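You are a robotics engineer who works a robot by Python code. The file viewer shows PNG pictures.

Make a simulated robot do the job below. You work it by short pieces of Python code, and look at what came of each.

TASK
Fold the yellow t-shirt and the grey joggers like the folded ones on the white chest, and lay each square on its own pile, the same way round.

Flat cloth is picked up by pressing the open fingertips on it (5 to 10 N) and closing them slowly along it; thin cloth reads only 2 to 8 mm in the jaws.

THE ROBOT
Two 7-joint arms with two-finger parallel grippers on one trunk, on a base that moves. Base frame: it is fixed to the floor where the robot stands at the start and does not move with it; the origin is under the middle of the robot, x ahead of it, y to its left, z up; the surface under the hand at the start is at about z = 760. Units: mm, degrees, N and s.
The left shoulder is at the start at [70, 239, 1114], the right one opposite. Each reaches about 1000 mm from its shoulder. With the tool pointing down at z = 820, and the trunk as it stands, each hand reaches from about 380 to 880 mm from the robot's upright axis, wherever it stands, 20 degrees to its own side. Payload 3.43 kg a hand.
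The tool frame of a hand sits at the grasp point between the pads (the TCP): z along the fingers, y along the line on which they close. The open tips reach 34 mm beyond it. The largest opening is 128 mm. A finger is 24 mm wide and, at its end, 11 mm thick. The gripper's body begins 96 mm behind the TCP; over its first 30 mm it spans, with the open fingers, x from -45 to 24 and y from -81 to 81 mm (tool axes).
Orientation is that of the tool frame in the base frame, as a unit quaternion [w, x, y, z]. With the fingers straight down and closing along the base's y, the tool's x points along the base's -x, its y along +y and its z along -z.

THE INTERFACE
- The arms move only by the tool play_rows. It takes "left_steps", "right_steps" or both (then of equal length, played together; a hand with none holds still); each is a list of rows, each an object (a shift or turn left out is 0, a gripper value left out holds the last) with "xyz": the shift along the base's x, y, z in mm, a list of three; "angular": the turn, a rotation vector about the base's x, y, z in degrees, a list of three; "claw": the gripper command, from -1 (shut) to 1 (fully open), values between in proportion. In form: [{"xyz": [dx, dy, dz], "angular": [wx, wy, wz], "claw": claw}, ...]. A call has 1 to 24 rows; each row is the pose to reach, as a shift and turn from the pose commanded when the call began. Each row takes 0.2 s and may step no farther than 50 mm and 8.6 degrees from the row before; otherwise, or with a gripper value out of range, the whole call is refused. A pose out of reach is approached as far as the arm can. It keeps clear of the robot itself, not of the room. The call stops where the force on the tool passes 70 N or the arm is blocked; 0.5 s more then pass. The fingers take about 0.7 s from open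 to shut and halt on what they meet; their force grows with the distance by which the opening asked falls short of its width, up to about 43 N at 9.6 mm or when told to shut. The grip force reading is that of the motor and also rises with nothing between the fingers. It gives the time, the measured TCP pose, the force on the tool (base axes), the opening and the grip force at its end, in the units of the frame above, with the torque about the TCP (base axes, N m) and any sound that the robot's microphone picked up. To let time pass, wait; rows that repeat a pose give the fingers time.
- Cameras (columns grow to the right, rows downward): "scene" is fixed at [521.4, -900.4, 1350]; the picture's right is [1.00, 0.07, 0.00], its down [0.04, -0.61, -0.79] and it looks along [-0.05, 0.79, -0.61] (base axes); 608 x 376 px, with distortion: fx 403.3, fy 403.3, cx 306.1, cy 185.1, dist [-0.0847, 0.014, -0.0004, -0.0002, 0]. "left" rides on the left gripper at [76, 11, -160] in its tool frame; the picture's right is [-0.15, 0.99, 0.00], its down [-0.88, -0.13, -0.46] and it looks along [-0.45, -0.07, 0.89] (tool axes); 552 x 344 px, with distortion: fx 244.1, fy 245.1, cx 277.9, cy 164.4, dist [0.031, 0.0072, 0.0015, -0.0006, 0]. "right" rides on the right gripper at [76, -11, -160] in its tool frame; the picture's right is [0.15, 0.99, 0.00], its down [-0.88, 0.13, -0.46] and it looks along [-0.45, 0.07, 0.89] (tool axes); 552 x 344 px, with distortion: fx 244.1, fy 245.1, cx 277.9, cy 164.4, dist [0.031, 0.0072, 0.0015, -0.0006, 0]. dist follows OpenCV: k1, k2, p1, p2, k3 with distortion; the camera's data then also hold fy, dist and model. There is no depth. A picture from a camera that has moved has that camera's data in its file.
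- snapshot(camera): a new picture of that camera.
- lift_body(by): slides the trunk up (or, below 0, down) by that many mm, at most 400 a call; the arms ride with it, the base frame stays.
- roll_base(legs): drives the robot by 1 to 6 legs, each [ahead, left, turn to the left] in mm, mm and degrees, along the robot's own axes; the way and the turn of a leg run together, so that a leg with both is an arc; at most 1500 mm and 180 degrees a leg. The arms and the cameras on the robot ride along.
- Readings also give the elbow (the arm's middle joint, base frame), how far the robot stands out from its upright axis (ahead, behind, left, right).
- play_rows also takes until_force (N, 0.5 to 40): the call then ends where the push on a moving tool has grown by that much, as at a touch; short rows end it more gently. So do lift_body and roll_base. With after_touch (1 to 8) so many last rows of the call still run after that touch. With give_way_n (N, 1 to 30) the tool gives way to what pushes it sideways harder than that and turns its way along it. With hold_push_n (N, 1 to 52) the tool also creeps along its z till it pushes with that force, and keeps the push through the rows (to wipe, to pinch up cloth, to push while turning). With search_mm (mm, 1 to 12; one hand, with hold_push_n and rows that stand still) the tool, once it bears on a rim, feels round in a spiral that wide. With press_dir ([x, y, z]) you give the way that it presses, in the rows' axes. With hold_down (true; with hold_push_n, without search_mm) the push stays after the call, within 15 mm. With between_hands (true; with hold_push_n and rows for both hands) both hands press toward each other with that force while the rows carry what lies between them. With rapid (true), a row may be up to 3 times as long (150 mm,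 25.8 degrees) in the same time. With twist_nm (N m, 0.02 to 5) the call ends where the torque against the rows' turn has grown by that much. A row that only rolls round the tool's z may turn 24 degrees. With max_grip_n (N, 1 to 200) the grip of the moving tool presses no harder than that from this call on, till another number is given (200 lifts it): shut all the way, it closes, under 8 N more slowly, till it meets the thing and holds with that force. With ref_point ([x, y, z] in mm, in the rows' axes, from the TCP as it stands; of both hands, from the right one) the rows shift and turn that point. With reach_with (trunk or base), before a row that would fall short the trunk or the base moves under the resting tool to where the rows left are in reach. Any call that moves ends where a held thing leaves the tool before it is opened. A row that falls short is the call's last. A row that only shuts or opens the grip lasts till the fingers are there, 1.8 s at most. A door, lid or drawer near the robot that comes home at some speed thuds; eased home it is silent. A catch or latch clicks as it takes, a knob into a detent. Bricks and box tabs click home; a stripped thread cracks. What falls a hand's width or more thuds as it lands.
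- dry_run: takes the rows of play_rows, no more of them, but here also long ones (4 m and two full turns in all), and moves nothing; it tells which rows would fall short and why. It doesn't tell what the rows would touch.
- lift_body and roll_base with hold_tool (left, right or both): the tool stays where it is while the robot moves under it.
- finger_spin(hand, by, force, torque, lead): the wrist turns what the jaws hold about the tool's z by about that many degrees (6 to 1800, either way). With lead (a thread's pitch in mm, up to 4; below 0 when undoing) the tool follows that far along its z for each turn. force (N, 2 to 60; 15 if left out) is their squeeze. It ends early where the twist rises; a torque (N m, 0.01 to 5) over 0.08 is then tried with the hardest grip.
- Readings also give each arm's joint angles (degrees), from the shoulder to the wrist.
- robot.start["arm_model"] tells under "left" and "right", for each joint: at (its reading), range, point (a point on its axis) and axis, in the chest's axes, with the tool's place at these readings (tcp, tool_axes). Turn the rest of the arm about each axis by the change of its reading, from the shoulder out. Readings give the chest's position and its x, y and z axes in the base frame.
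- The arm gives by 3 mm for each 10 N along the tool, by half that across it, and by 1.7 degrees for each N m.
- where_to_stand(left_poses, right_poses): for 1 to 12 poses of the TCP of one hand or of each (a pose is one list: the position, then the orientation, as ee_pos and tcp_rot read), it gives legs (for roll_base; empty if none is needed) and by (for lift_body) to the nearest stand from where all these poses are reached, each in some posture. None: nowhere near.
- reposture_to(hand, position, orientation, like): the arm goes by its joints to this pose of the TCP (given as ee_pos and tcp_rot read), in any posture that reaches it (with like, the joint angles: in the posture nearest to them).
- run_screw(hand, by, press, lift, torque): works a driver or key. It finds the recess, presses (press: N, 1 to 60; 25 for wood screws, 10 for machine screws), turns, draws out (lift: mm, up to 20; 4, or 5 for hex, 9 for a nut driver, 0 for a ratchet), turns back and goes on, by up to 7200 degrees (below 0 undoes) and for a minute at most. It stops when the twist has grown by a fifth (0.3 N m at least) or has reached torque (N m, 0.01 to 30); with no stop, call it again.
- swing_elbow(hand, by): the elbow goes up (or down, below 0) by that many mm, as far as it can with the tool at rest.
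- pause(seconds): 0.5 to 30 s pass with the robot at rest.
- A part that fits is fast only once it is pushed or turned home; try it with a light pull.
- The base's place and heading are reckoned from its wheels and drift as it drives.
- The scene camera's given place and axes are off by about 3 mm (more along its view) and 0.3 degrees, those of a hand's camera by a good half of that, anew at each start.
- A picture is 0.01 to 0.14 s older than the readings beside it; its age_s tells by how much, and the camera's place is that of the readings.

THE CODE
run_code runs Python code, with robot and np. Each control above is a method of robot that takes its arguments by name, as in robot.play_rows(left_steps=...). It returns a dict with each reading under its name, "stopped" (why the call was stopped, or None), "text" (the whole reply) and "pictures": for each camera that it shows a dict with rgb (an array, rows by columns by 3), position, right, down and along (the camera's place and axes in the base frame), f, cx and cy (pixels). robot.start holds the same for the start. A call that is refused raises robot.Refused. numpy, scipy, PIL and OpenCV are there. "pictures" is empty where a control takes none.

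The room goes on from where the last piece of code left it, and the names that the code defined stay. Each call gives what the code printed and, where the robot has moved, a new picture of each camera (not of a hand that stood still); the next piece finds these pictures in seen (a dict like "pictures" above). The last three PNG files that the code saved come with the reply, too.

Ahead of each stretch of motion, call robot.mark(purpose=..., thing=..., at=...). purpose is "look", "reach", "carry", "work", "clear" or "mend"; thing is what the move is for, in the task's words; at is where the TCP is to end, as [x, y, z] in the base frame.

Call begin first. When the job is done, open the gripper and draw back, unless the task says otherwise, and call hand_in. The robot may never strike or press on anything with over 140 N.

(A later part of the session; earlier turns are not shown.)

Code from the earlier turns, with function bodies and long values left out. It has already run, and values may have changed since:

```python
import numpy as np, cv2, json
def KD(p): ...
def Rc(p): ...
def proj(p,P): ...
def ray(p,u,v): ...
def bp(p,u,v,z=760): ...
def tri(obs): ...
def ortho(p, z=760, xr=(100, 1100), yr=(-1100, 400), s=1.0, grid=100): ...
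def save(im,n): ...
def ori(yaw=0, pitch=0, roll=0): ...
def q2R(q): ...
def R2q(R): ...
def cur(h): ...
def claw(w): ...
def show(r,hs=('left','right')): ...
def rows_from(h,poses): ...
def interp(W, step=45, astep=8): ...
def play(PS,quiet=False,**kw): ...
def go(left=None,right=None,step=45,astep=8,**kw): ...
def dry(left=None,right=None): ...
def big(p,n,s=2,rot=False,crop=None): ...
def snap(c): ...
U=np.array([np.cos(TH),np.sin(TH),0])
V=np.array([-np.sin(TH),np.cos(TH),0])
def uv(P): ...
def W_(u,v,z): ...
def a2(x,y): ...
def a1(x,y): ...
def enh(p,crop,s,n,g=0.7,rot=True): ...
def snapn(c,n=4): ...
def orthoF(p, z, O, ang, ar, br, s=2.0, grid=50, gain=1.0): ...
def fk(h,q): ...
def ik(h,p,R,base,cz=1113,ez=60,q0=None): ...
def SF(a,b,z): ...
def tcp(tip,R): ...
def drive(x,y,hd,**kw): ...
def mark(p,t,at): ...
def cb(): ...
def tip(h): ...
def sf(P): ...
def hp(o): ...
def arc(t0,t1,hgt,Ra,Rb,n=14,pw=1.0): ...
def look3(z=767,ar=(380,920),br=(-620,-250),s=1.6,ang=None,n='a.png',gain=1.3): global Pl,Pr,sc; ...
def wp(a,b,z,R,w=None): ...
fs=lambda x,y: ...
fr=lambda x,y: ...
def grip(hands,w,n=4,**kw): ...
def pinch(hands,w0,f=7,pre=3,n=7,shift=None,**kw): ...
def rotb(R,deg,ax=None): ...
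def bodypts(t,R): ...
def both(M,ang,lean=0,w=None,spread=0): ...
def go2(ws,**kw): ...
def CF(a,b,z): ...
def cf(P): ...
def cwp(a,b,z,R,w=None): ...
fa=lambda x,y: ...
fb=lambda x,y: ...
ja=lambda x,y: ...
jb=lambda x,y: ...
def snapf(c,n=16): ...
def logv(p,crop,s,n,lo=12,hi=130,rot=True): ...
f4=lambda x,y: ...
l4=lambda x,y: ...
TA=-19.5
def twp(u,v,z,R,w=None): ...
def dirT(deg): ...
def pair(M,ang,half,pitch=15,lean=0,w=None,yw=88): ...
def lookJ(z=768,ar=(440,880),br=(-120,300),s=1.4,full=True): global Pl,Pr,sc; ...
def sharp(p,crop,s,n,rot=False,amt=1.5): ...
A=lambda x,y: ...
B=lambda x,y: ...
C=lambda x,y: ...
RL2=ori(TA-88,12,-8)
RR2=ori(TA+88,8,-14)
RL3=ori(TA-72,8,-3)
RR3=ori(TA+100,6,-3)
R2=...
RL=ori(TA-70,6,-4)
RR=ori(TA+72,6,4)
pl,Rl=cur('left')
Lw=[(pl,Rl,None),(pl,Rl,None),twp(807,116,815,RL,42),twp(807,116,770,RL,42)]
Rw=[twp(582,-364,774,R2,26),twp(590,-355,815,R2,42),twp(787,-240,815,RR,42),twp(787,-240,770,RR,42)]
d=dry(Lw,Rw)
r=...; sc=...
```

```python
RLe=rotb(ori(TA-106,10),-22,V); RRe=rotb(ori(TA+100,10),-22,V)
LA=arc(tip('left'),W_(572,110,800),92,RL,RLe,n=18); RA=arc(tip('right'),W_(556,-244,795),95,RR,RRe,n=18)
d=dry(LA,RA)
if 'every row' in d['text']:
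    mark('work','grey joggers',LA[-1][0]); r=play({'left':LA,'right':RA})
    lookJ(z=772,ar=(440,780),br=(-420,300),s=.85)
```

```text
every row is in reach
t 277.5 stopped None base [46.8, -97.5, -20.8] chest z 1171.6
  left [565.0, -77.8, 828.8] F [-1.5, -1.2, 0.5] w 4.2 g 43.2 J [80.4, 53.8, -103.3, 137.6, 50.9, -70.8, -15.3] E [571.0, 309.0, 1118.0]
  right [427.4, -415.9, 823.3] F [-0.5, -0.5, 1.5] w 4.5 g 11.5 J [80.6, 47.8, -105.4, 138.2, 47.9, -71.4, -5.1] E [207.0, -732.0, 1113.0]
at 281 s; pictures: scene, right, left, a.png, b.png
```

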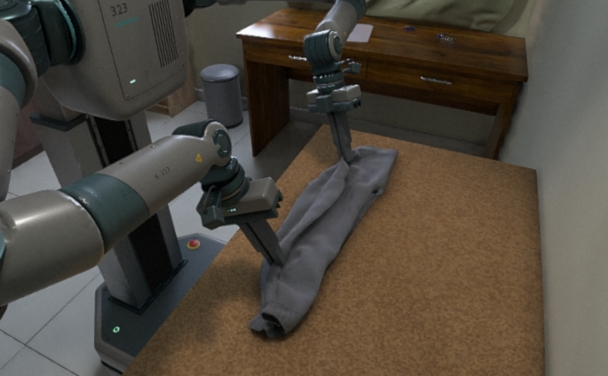

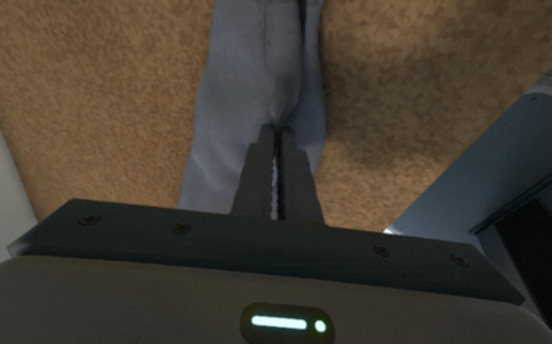

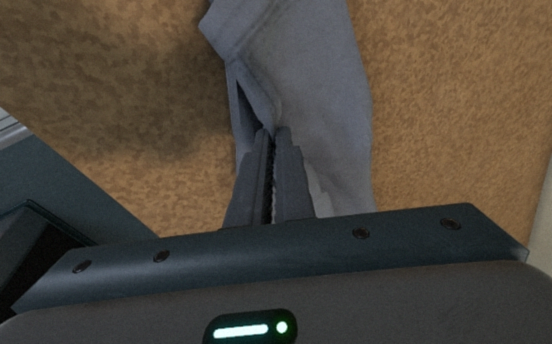

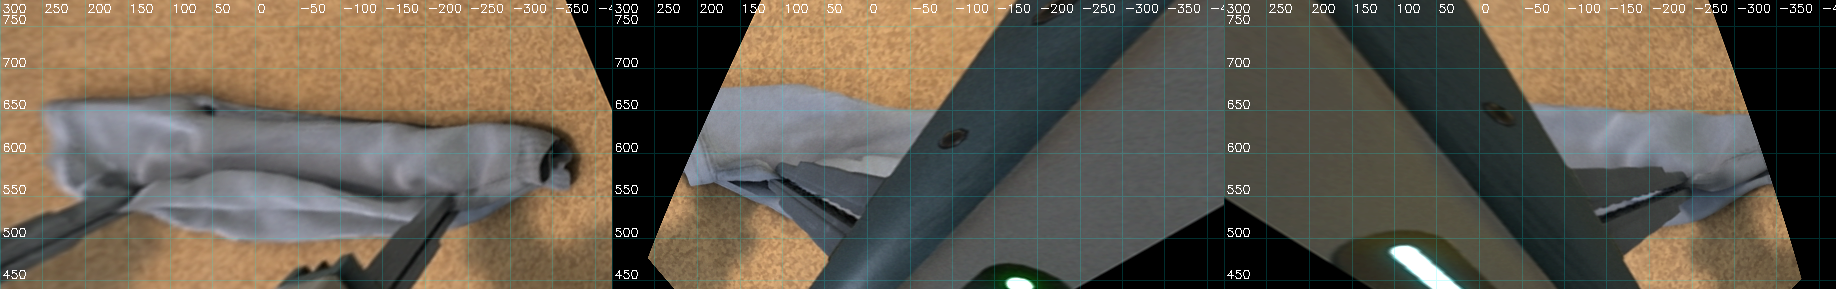

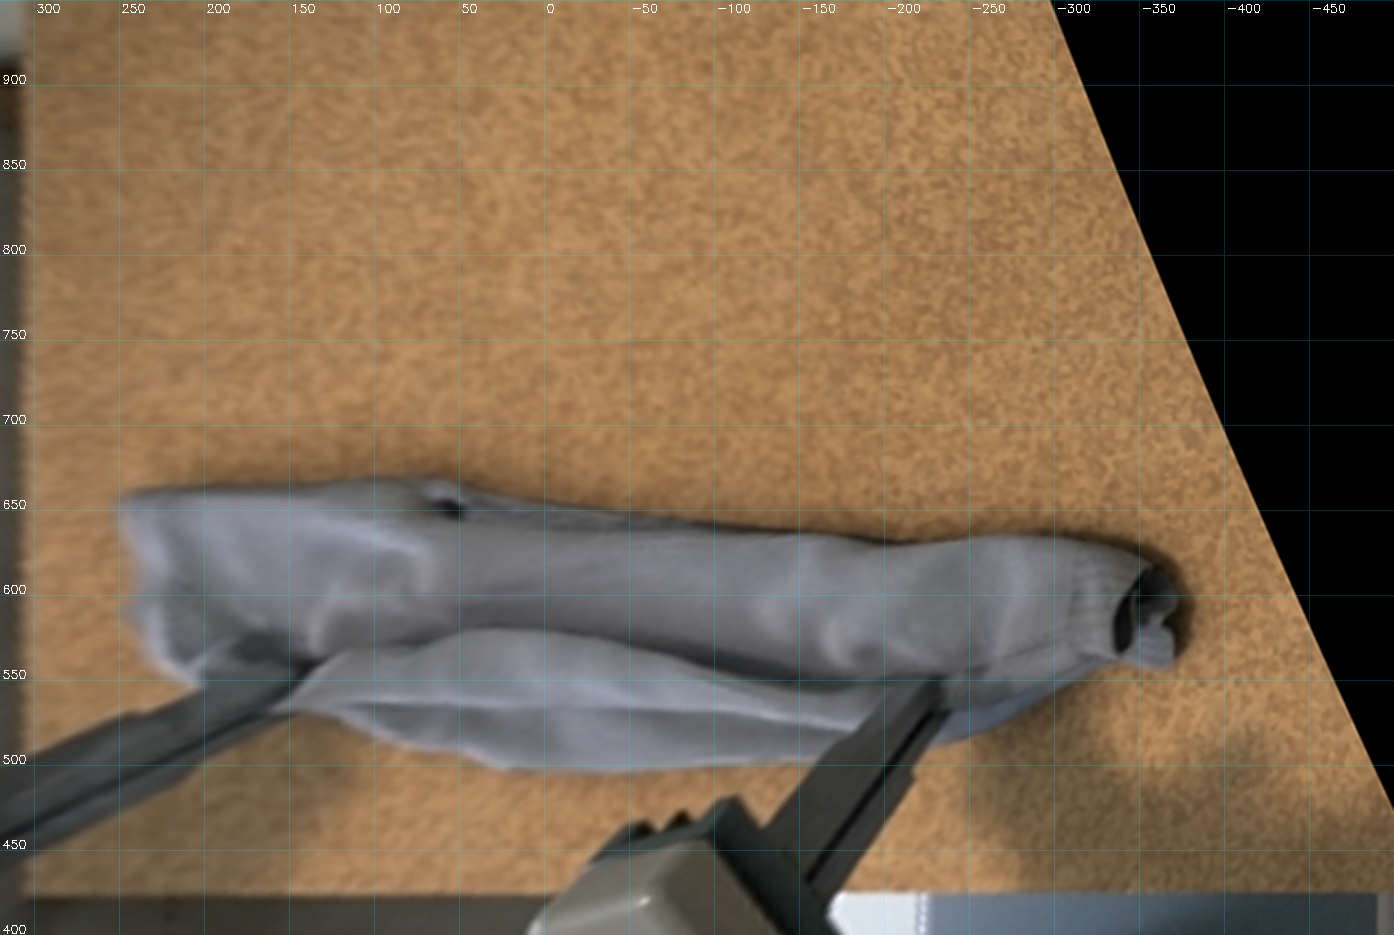

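```python
def lv(R,deg): return rotb(R,deg,V)
RLq=ori(TA-106,10); RRq=ori(TA+100,10)
Lw=[twp(562,110,788,RLe),twp(560,110,788,RLe,20),twp(548,110,788,lv(RLq,-18),26),twp(515,112,790,lv(RLq,-8),26),twp(545,80,860,ori(TA-95,10),60)]
Rw=[twp(541,-252,782,RRe),twp(539,-252,782,RRe,20),twp(528,-252,783,lv(RRq,-18),26),twp(497,-252,785,lv(RRq,-8),26),twp(535,-160,860,ori(TA+90,14),60)]
d=dry(Lw,Rw)
if 'every row' in d['text']:
    mark('clear','grey joggers',Lw[-1][0]); r=go(Lw,Rw,step=[9,1.1,7,13,30])
    lookJ(z=780,ar=(440,740),br=(-220,200),s=1.45); sharp(sc,(230,130,430,350),5,'c.png',amt=.8)
```

```text
every row is in reach
t 289.5 stopped None base [46.8, -97.4, -20.8] chest z 1174.7
  left [543.4, -101.1, 893.2] F [0.3, 0.0, -0.3] w 60.5 g 0.0 J [89.4, 48.6, -97.8, 129.1, 86.6, -74.1, -13.1] E [593.0, 271.0, 1167.0]
  right [448.7, -338.2, 892.1] F [-1.1, -0.2, 0.1] w 60.2 g 0.2 J [88.9, 37.4, -98.0, 128.0, 83.5, -69.7, -0.6] E [280.0, -693.0, 1164.0]
at 289 s; pictures: scene, right, left, a.png, b.png, c.png
```

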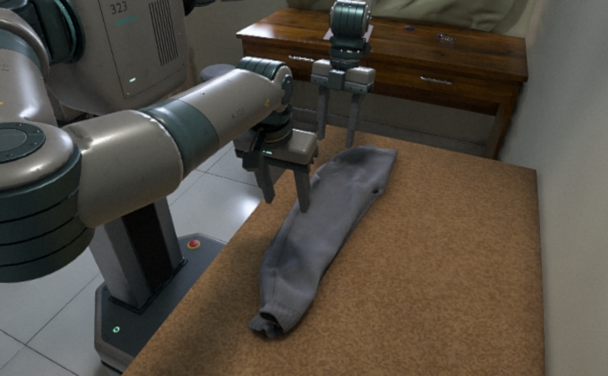

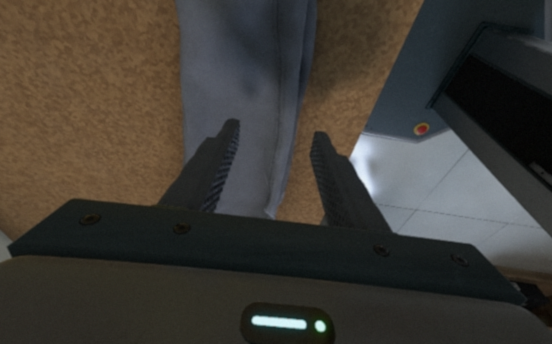

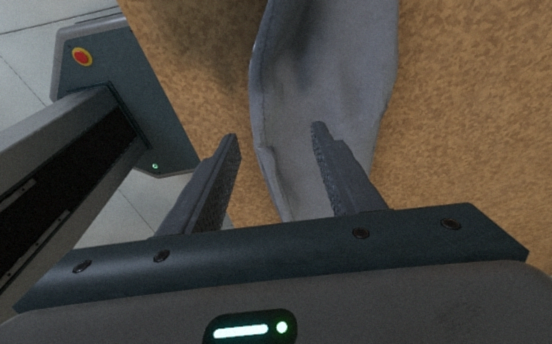

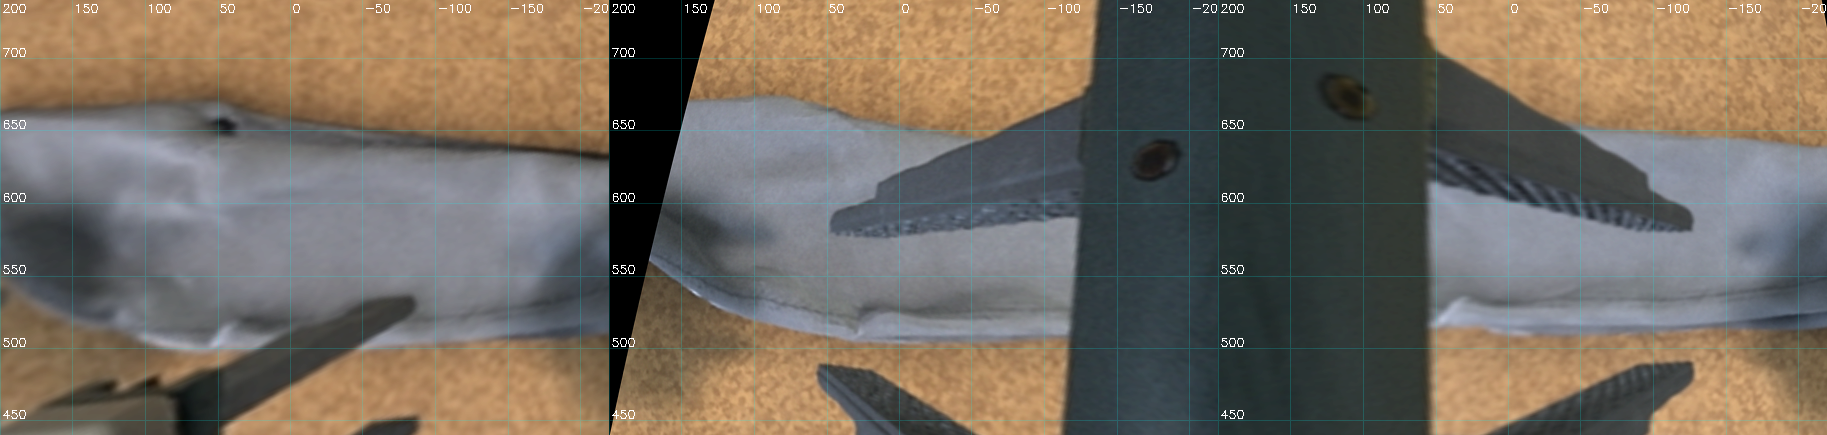

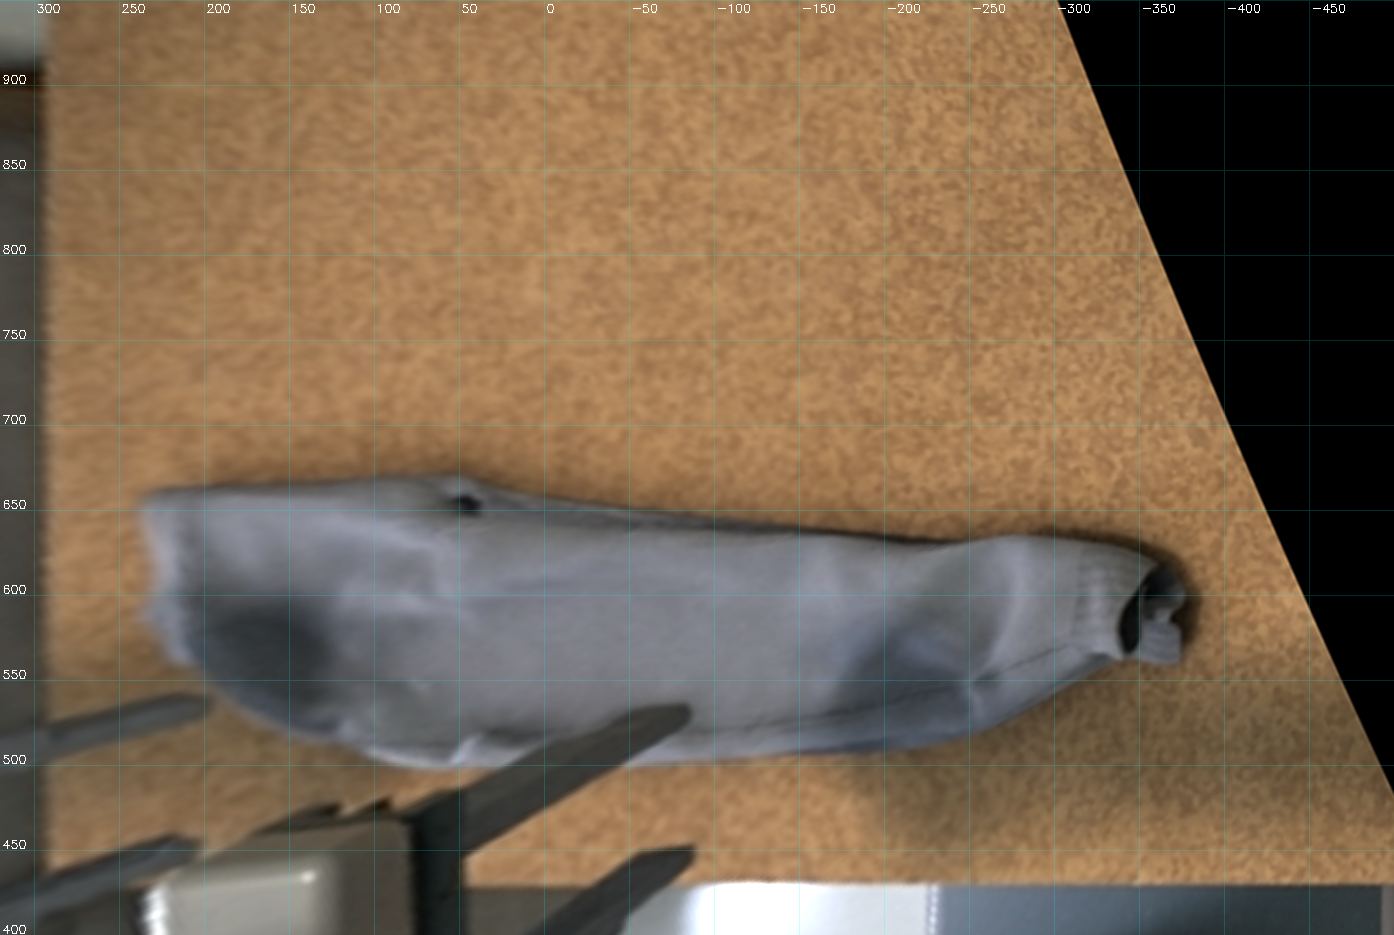

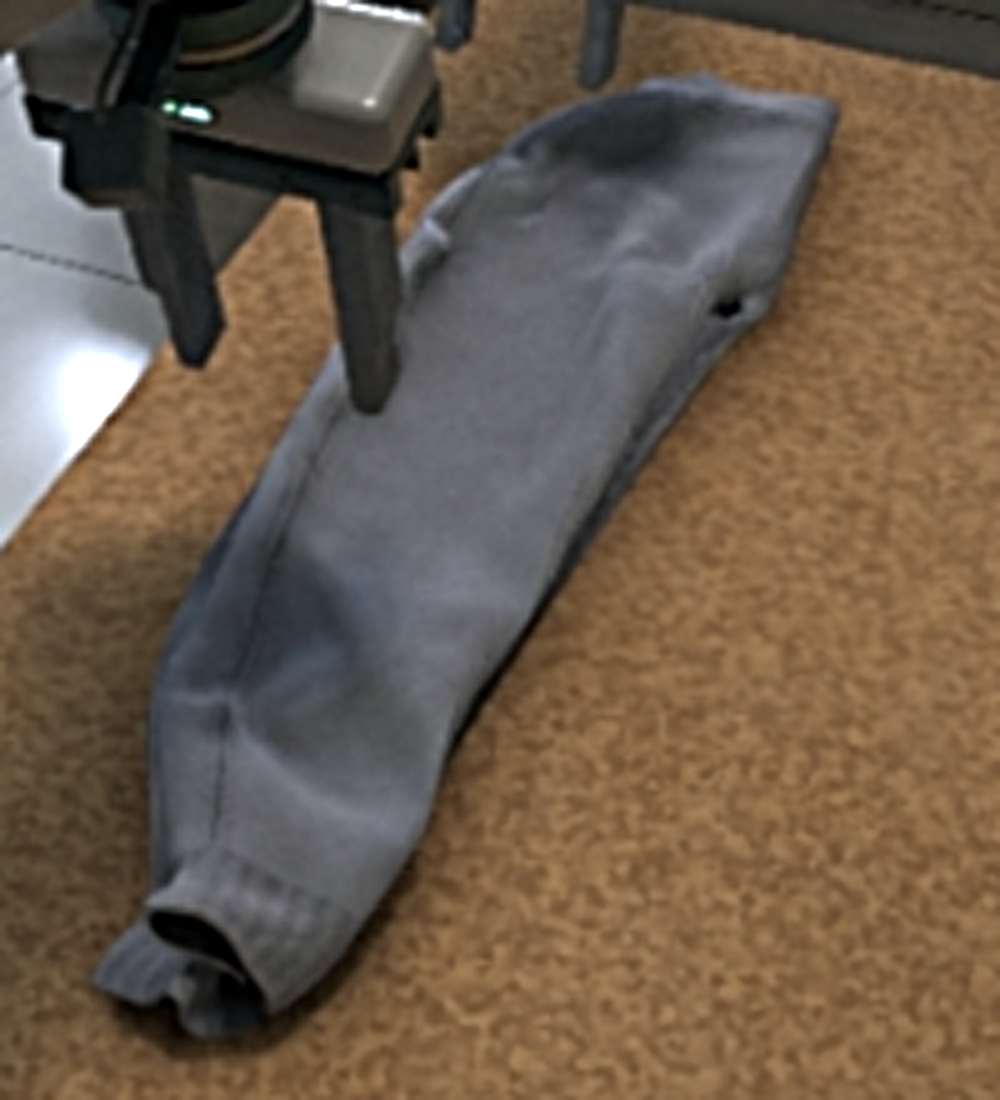

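```python
RL=ori(TA,10,-5); RR=ori(TA,10,6)
Lw=[twp(610,205,835,RL,64)]; Rw=[twp(592,-350,825,RR,68)]
d=dry(Lw,Rw)
if 'every row' in d['text']:
    mark('reach','grey joggers cuffs',Rw[-1][0]); r=go(Lw,Rw,step=30)
    sc=snapn('scene');Pl=snapn('left');Pr=snapn('right')
    save(np.hstack([orthoF(Pl,775,(0,0),TA,(480,720),(60,300),3.2,gain=1.6),orthoF(Pr,770,(0,0),TA,(480,720),(-440,-200),3.2,gain=1.6)]),'a.png')
```

```text
every row is in reach
t 292.6 stopped None base [46.8, -97.5, -20.8] chest z 1170.7
  left [639.1, -5.7, 868.1] F [-1.4, -0.4, 0.2] w 63.3 g 0.0 J [86.1, 61.7, -97.3, 125.3, 74.7, -73.9, 66.9] E [544.0, 357.0, 1151.0]
  right [434.6, -528.9, 858.6] F [-0.4, 0.3, 0.0] w 66.4 g 0.1 J [84.0, 58.5, -96.5, 126.1, 73.3, -73.2, 68.2] E [136.0, -760.0, 1141.0]
at 293 s; pictures: scene, right, left, a.png
```

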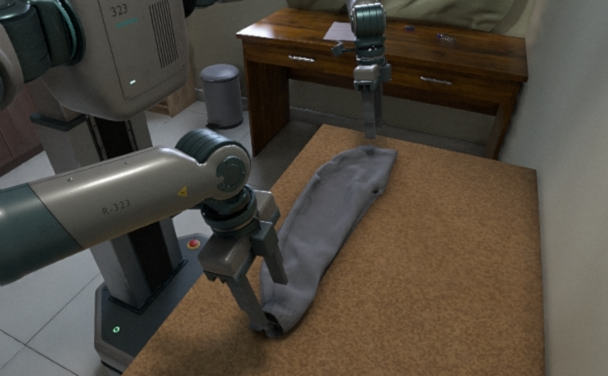

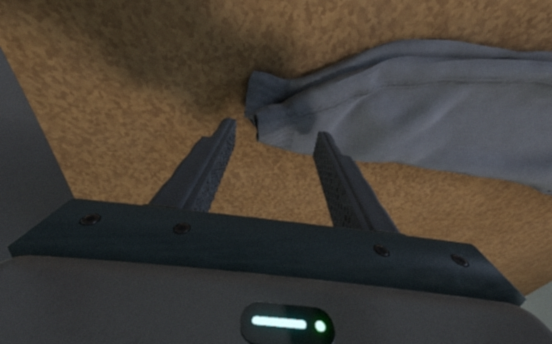

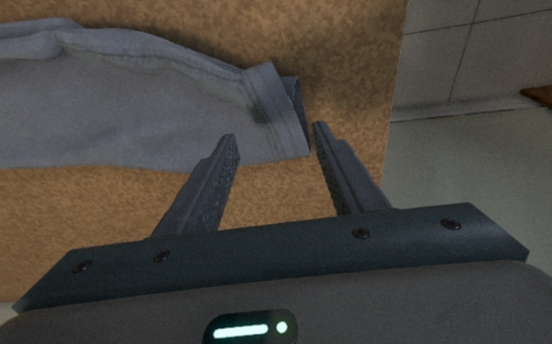

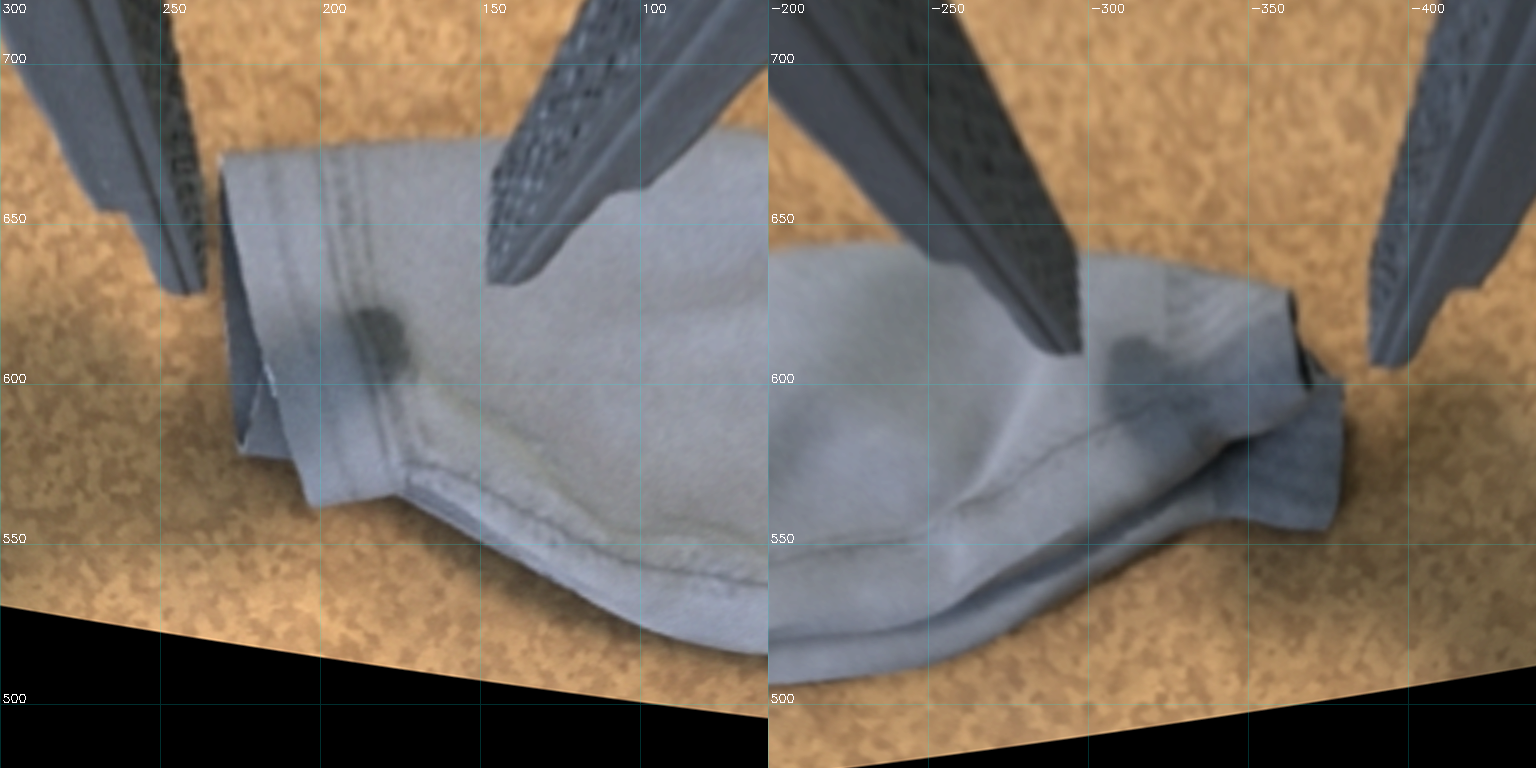

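```python
RR=ori(TA,6,6)
r=go(None,[twp(594,-358,800,RR,56),twp(594,-358,771,RR,56)],step=[20,14])
if not r['stopped']:
    r=pinch(('right',),56,f=7,n=4,pre=2,shift={'right':V*19}); print(uv(tip('right')).round(1))
    sc=snapn('scene');Pr=snapn('right'); sharp(sc,(220,240,360,360),7,'a.png',amt=.6); sharp(Pr,(180,30,480,220),4,'b.png',rot=True,amt=.6)
```

```text
t 294.1 stopped None base [46.8, -97.5, -20.8] chest z 1172.5
  right [436.1, -538.0, 805.2] F [-0.4, -0.3, 2.6] w 56.3 g 0.0 J [79.7, 57.1, -99.2, 119.7, 73.4, -69.0, 63.3] E [143.0, -756.0, 1121.0]
t 296.0 stopped None base [46.8, -97.5, -20.8] chest z 1172.4
  right [442.0, -521.6, 804.8] F [-3.2, -4.8, 8.3] w 8.7 g 29.2 J [79.4, 54.7, -98.8, 120.0, 72.5, -70.2, 66.0] E [159.0, -751.0, 1117.0]
[ 594.2 -340.6  771.2]
at 296 s; pictures: scene, right, a.png, b.png
```

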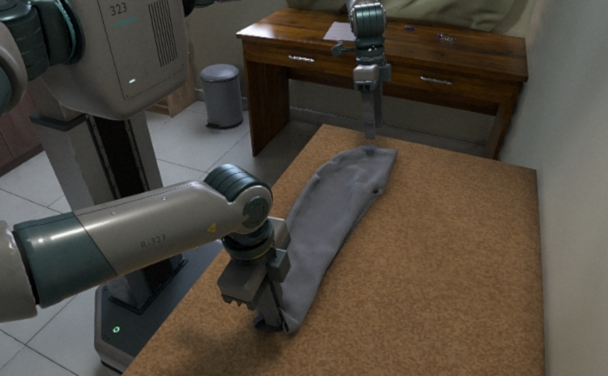

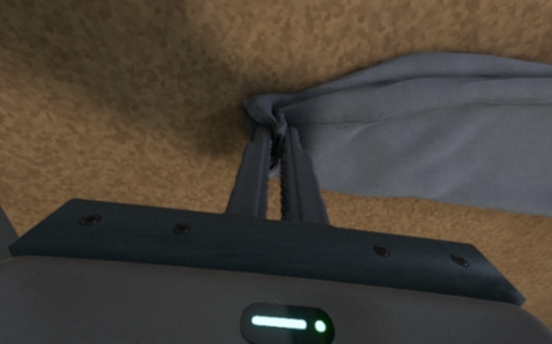

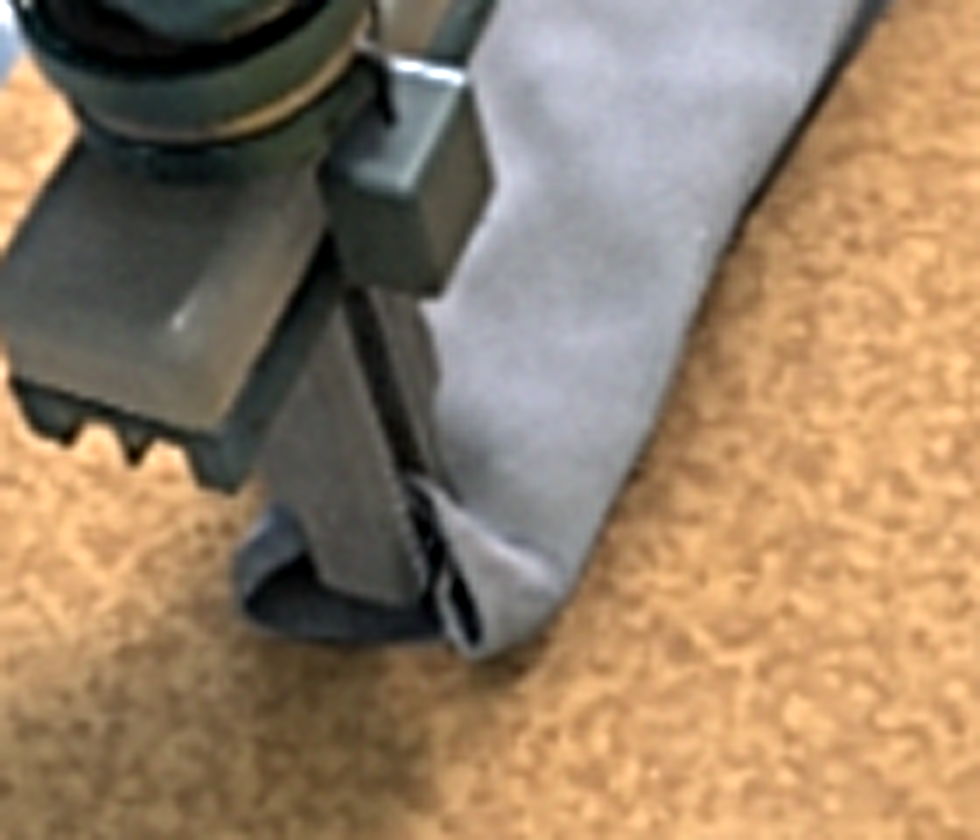

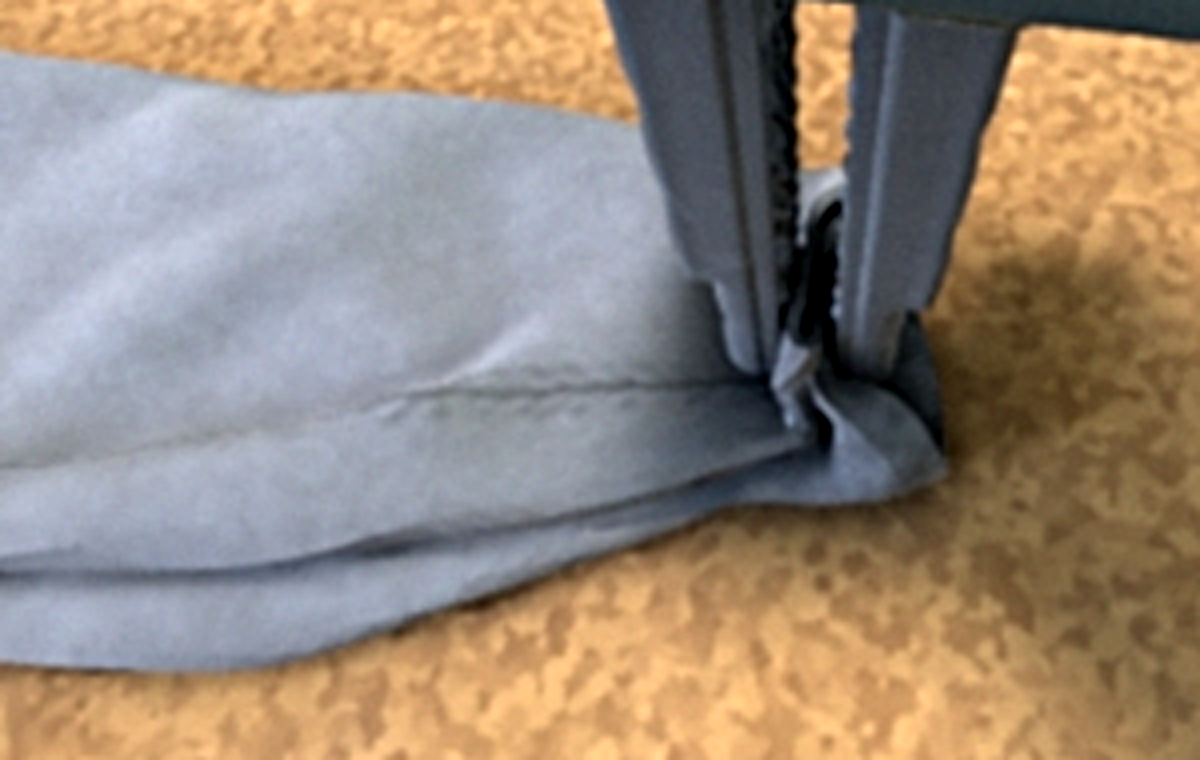

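```python
RRe=ori(TA,6,-42)
RA=arc(tip('right'),W_(588,-232,802),34,RR,RRe,n=14,pw=1.2)
d=dry(None,RA)
if 'every row' in d['text']:
    mark('work','grey joggers cuffs',RA[-1][0]); r=play({'right':RA})
    sc=snapn('scene');Pr=snapn('right'); Pl=snapn('left'); sharp(sc,(230,210,370,350),6,'b.png',amt=.6)
    save(np.hstack([orthoF(Pl,775,(0,0),TA,(480,720),(60,300),2.5,gain=1.6)]+[orthoF(p,772,(0,0),TA,(480,720),(-360,-120),2.5,gain=1.6) for p in (sc,Pr)]),'a.png')
```

```text
every row is in reach
t 299.3 stopped None base [46.8, -97.5, -20.8] chest z 1173.2
  right [481.9, -389.9, 824.0] F [0.9, -1.5, -1.1] w 8.1 g 26.8 J [93.3, 5.0, -122.2, 104.4, 85.6, -100.4, 100.6] E [425.0, -509.0, 1181.0]
at 300 s; pictures: scene, right, b.png, a.png
```

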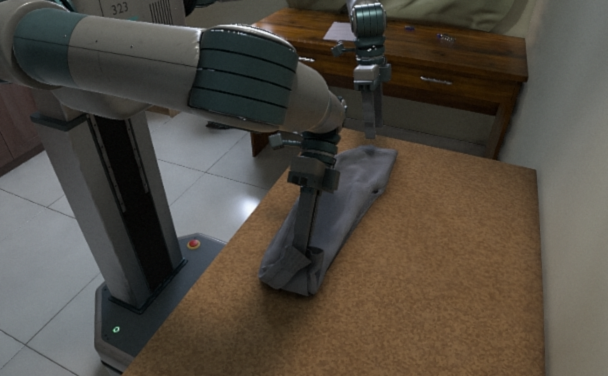

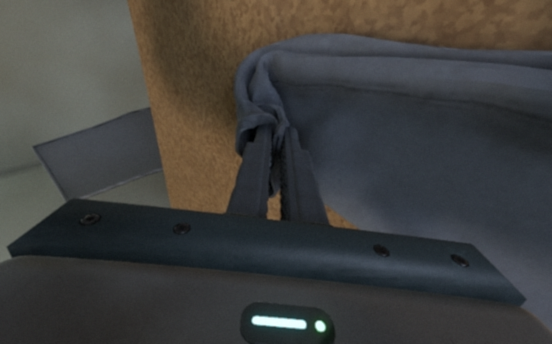

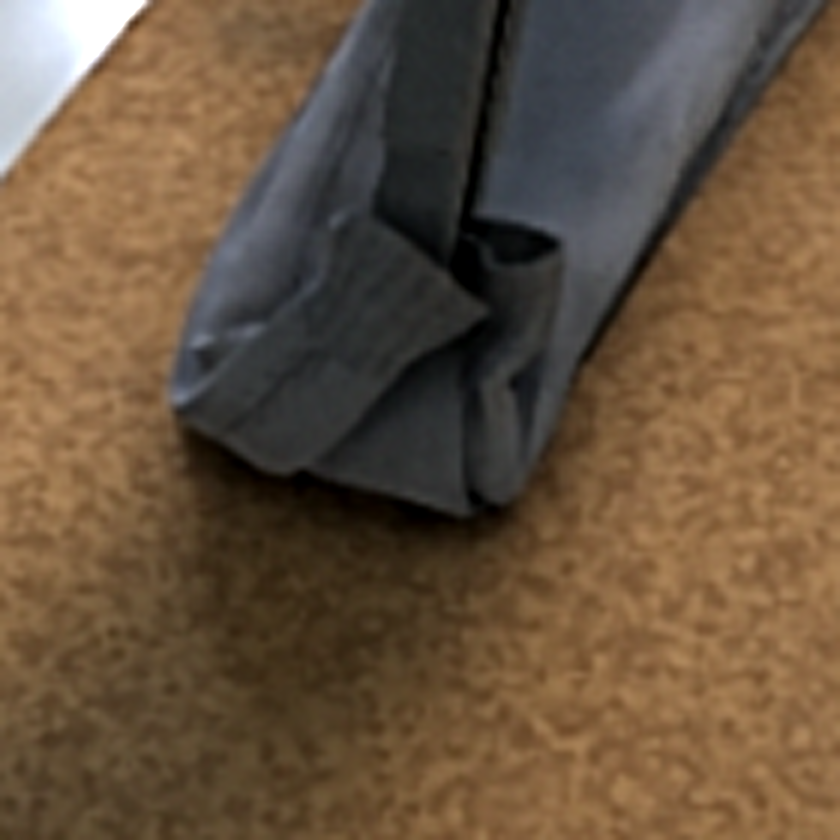

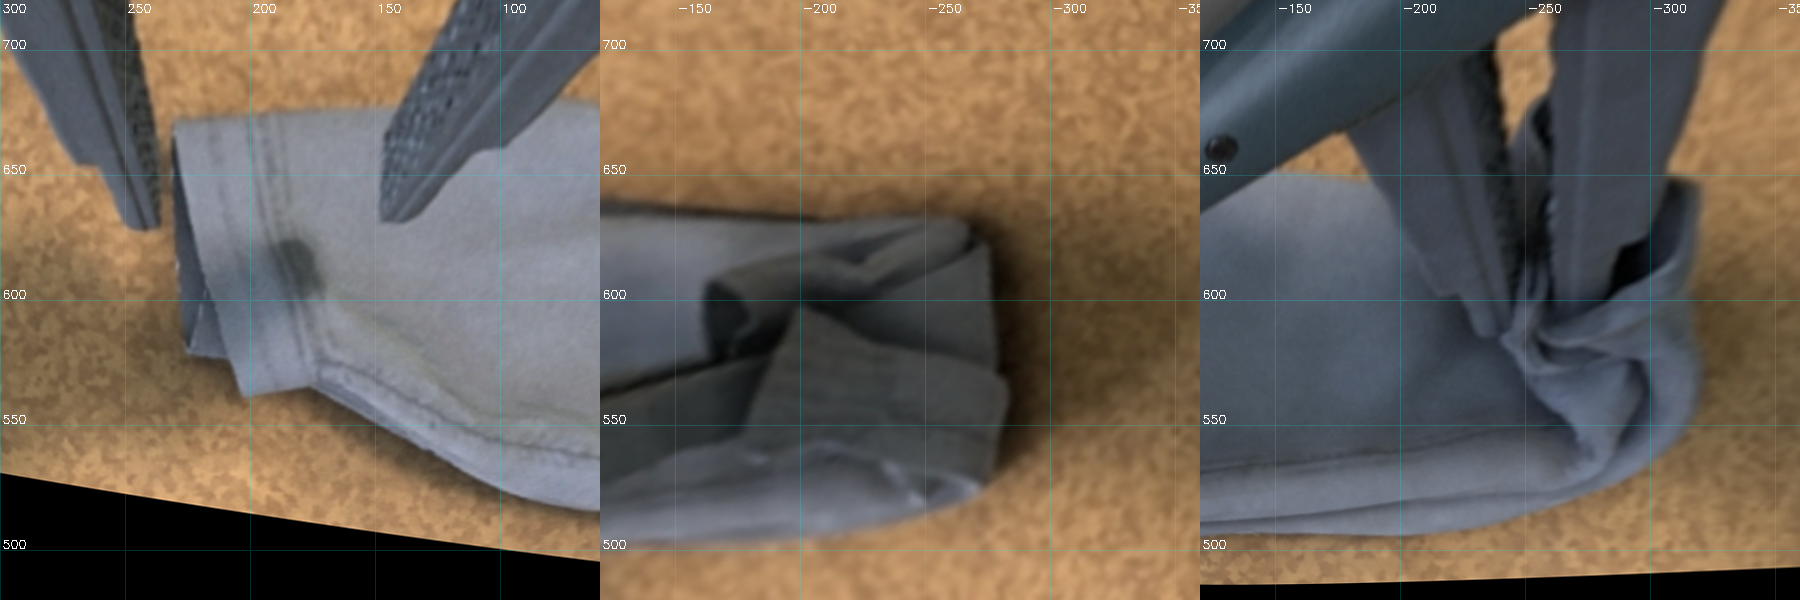

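```python
print(uv(tip('right')), uv(tip('left')))
```

```text
[ 587.20258755 -229.2865881   798.76329425] [610.17625389 205.4155191  834.42745946]
at 300 s; pictures: none, as the robot has not moved
```

```python
sc=snapn('scene',8);Pl=snapn('left');Pr=snapn('right')
save(np.hstack([orthoF(p,772,(0,0),TA,(450,750),(-380,0),1.6,gain=1.6) for p in (sc,Pr)]),'a.png')
save(cv2.resize(np.clip(sc['rgb'][60:300,150:520]*1.4,0,255).astype(np.uint8),None,fx=3.2,fy=3.2,interpolation=cv2.INTER_CUBIC),'b.png')
save(np.hstack([cv2.resize(np.clip(p['rgb']*1.4,0,255).astype(np.uint8),None,fx=1.4,fy=1.4) for p in (Pl,Pr)]),'c.png')
```

```text
at 300 s; pictures: a.png, b.png, c.png
```

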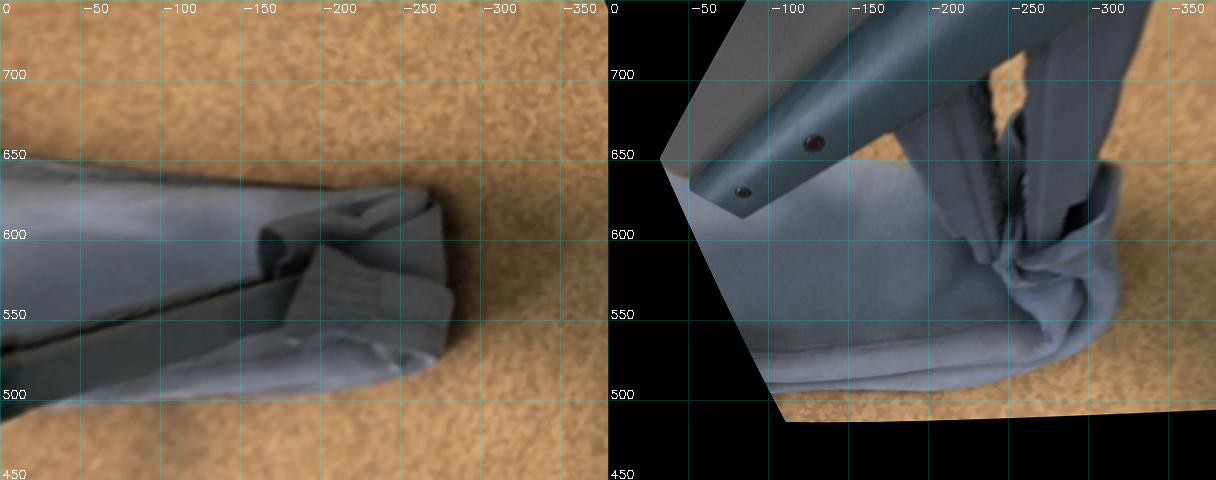

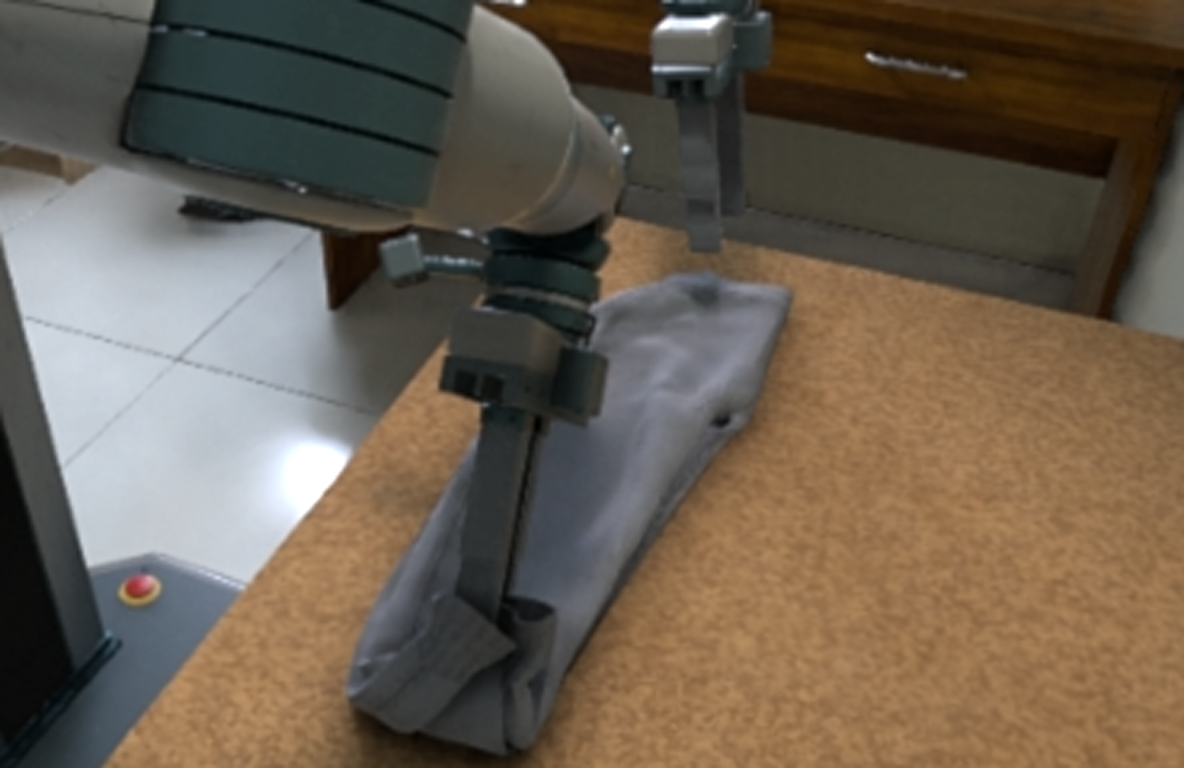

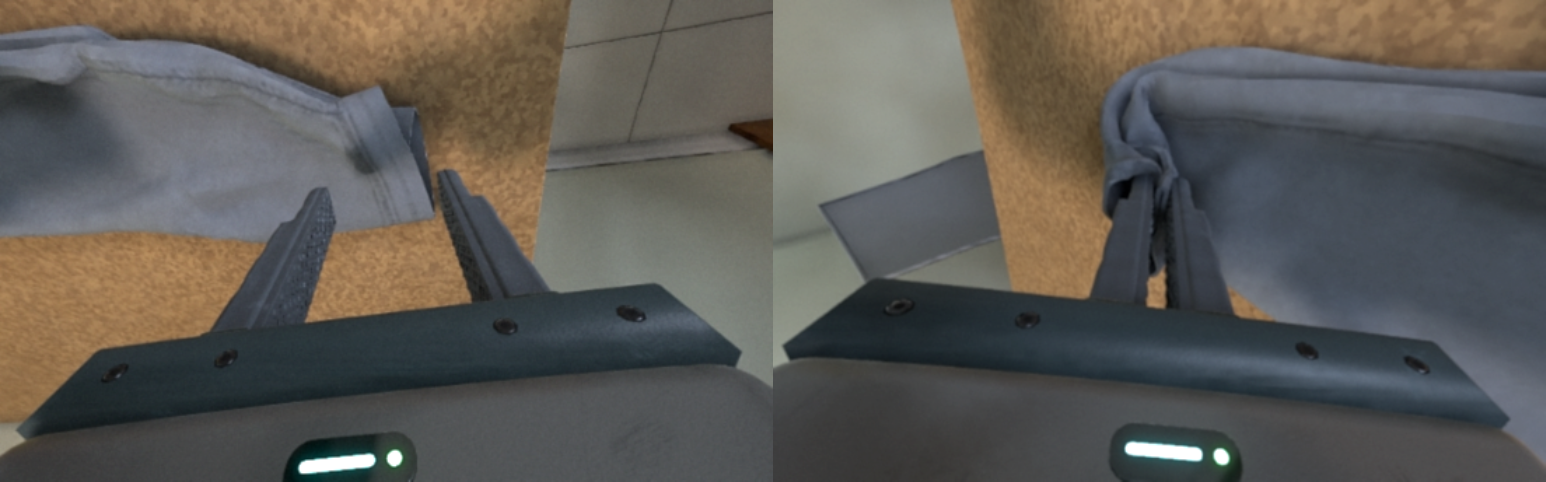

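```python
RRf=ori(TA,6,-54)
w=[twp(588,-206,789,RRf)]
d=dry(None,w)
if 'every row' in d['text']:
    mark('work','grey joggers',w[-1][0])
    go(None,w,step=10,astep=5)
sc=snapn('scene',8);Pr=snapn('right')
save(np.hstack([orthoF(p,780,(0,0),TA,(450,750),(-380,0),1.6,gain=1.6) for p in (sc,Pr)]),'a.png')
save(cv2.resize(np.clip(sc['rgb'][60:300,150:520]*1.4,0,255).astype(np.uint8),None,fx=3.2,fy=3.2,interpolation=cv2.INTER_CUBIC),'b.png')
```

```text
every row is in reach
t 301.6 stopped None base [46.8, -97.5, -20.8] chest z 1173.2
  right [492.6, -364.0, 809.0] F [0.5, -2.2, -1.2] w 8.1 g 26.5 J [89.0, -5.0, -125.8, 92.0, 89.2, -108.4, 99.7] E [446.0, -438.0, 1147.0]
at 305 s; pictures: scene, right, a.png, b.png
```

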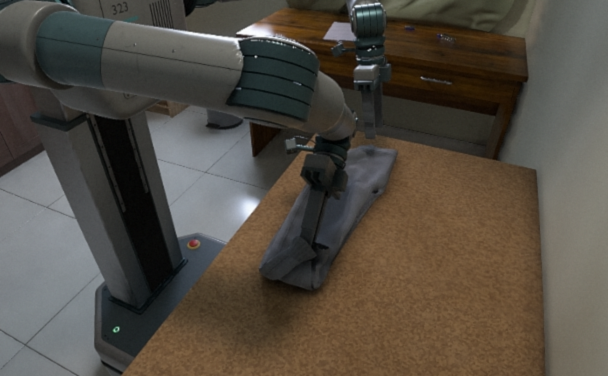

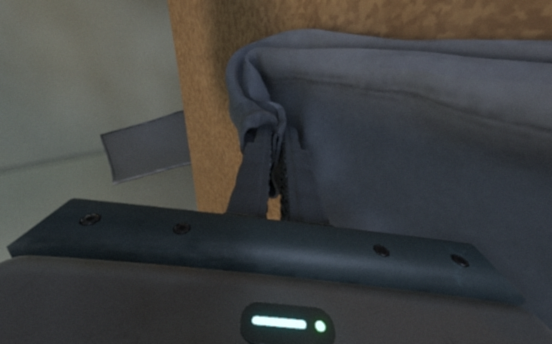

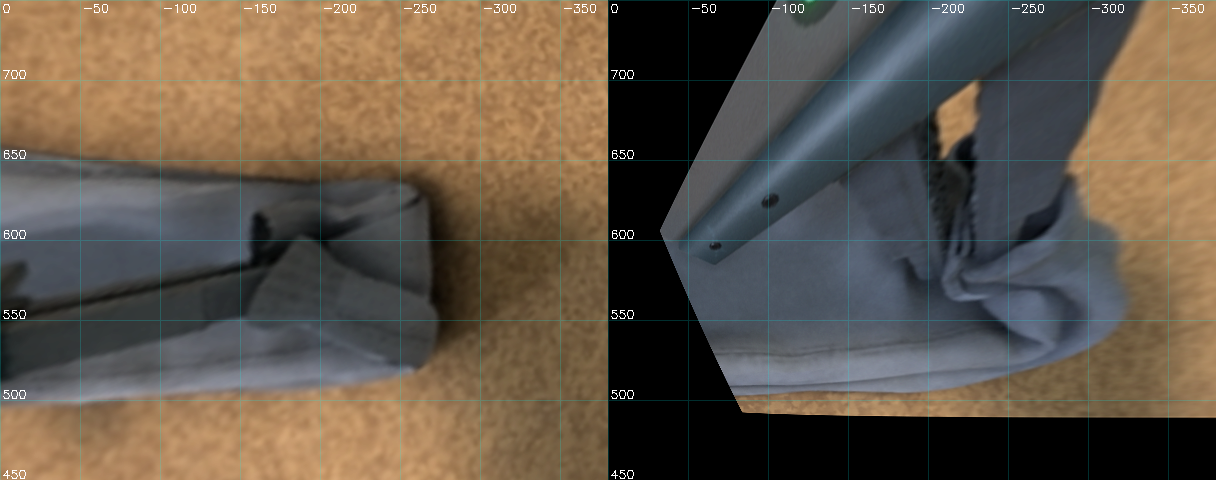

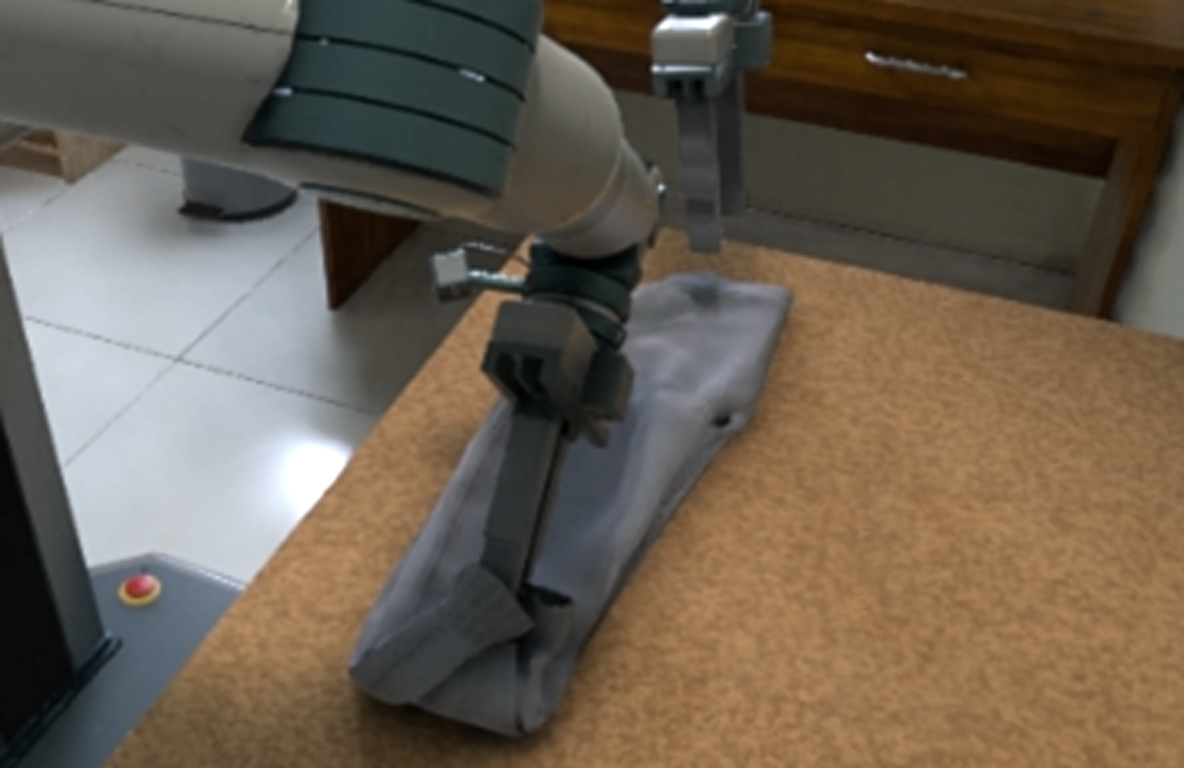

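```python
RRg=ori(TA,6,-50); RRh=ori(TA,8,-20)
w=[twp(588,-203,792,RRf,18),twp(588,-198,793,RRf,18),twp(588,-150,797,RRf,18),twp(588,-140,830,RRg,18),twp(590,-190,900,RRh,40)]
d=dry(None,w)
if 'every row' in d['text']:
    mark('clear','grey joggers',w[-1][0])
    go(None,w,step=[2,3,12,25,35],astep=8)
sc=snapn('scene',8);Pr=snapn('right')
save(np.hstack([orthoF(p,785,(0,0),TA,(450,750),(-420,0),1.6,gain=1.6) for p in (sc,Pr)]),'a.png')
save(cv2.resize(np.clip(sc['rgb'][100:340,150:520]*1.4,0,255).astype(np.uint8),None,fx=3.2,fy=3.2,interpolation=cv2.INTER_CUBIC),'b.png')
```

```text
every row is in reach
t 309.5 stopped None base [46.8, -97.4, -20.8] chest z 1171.9
  right [492.6, -363.5, 931.8] F [0.4, -0.8, -1.3] w 40.3 g 0.0 J [104.8, 16.1, -110.3, 116.7, 90.0, -90.3, 97.8] E [377.0, -576.0, 1268.0]
at 310 s; pictures: scene, right, a.png, b.png
```

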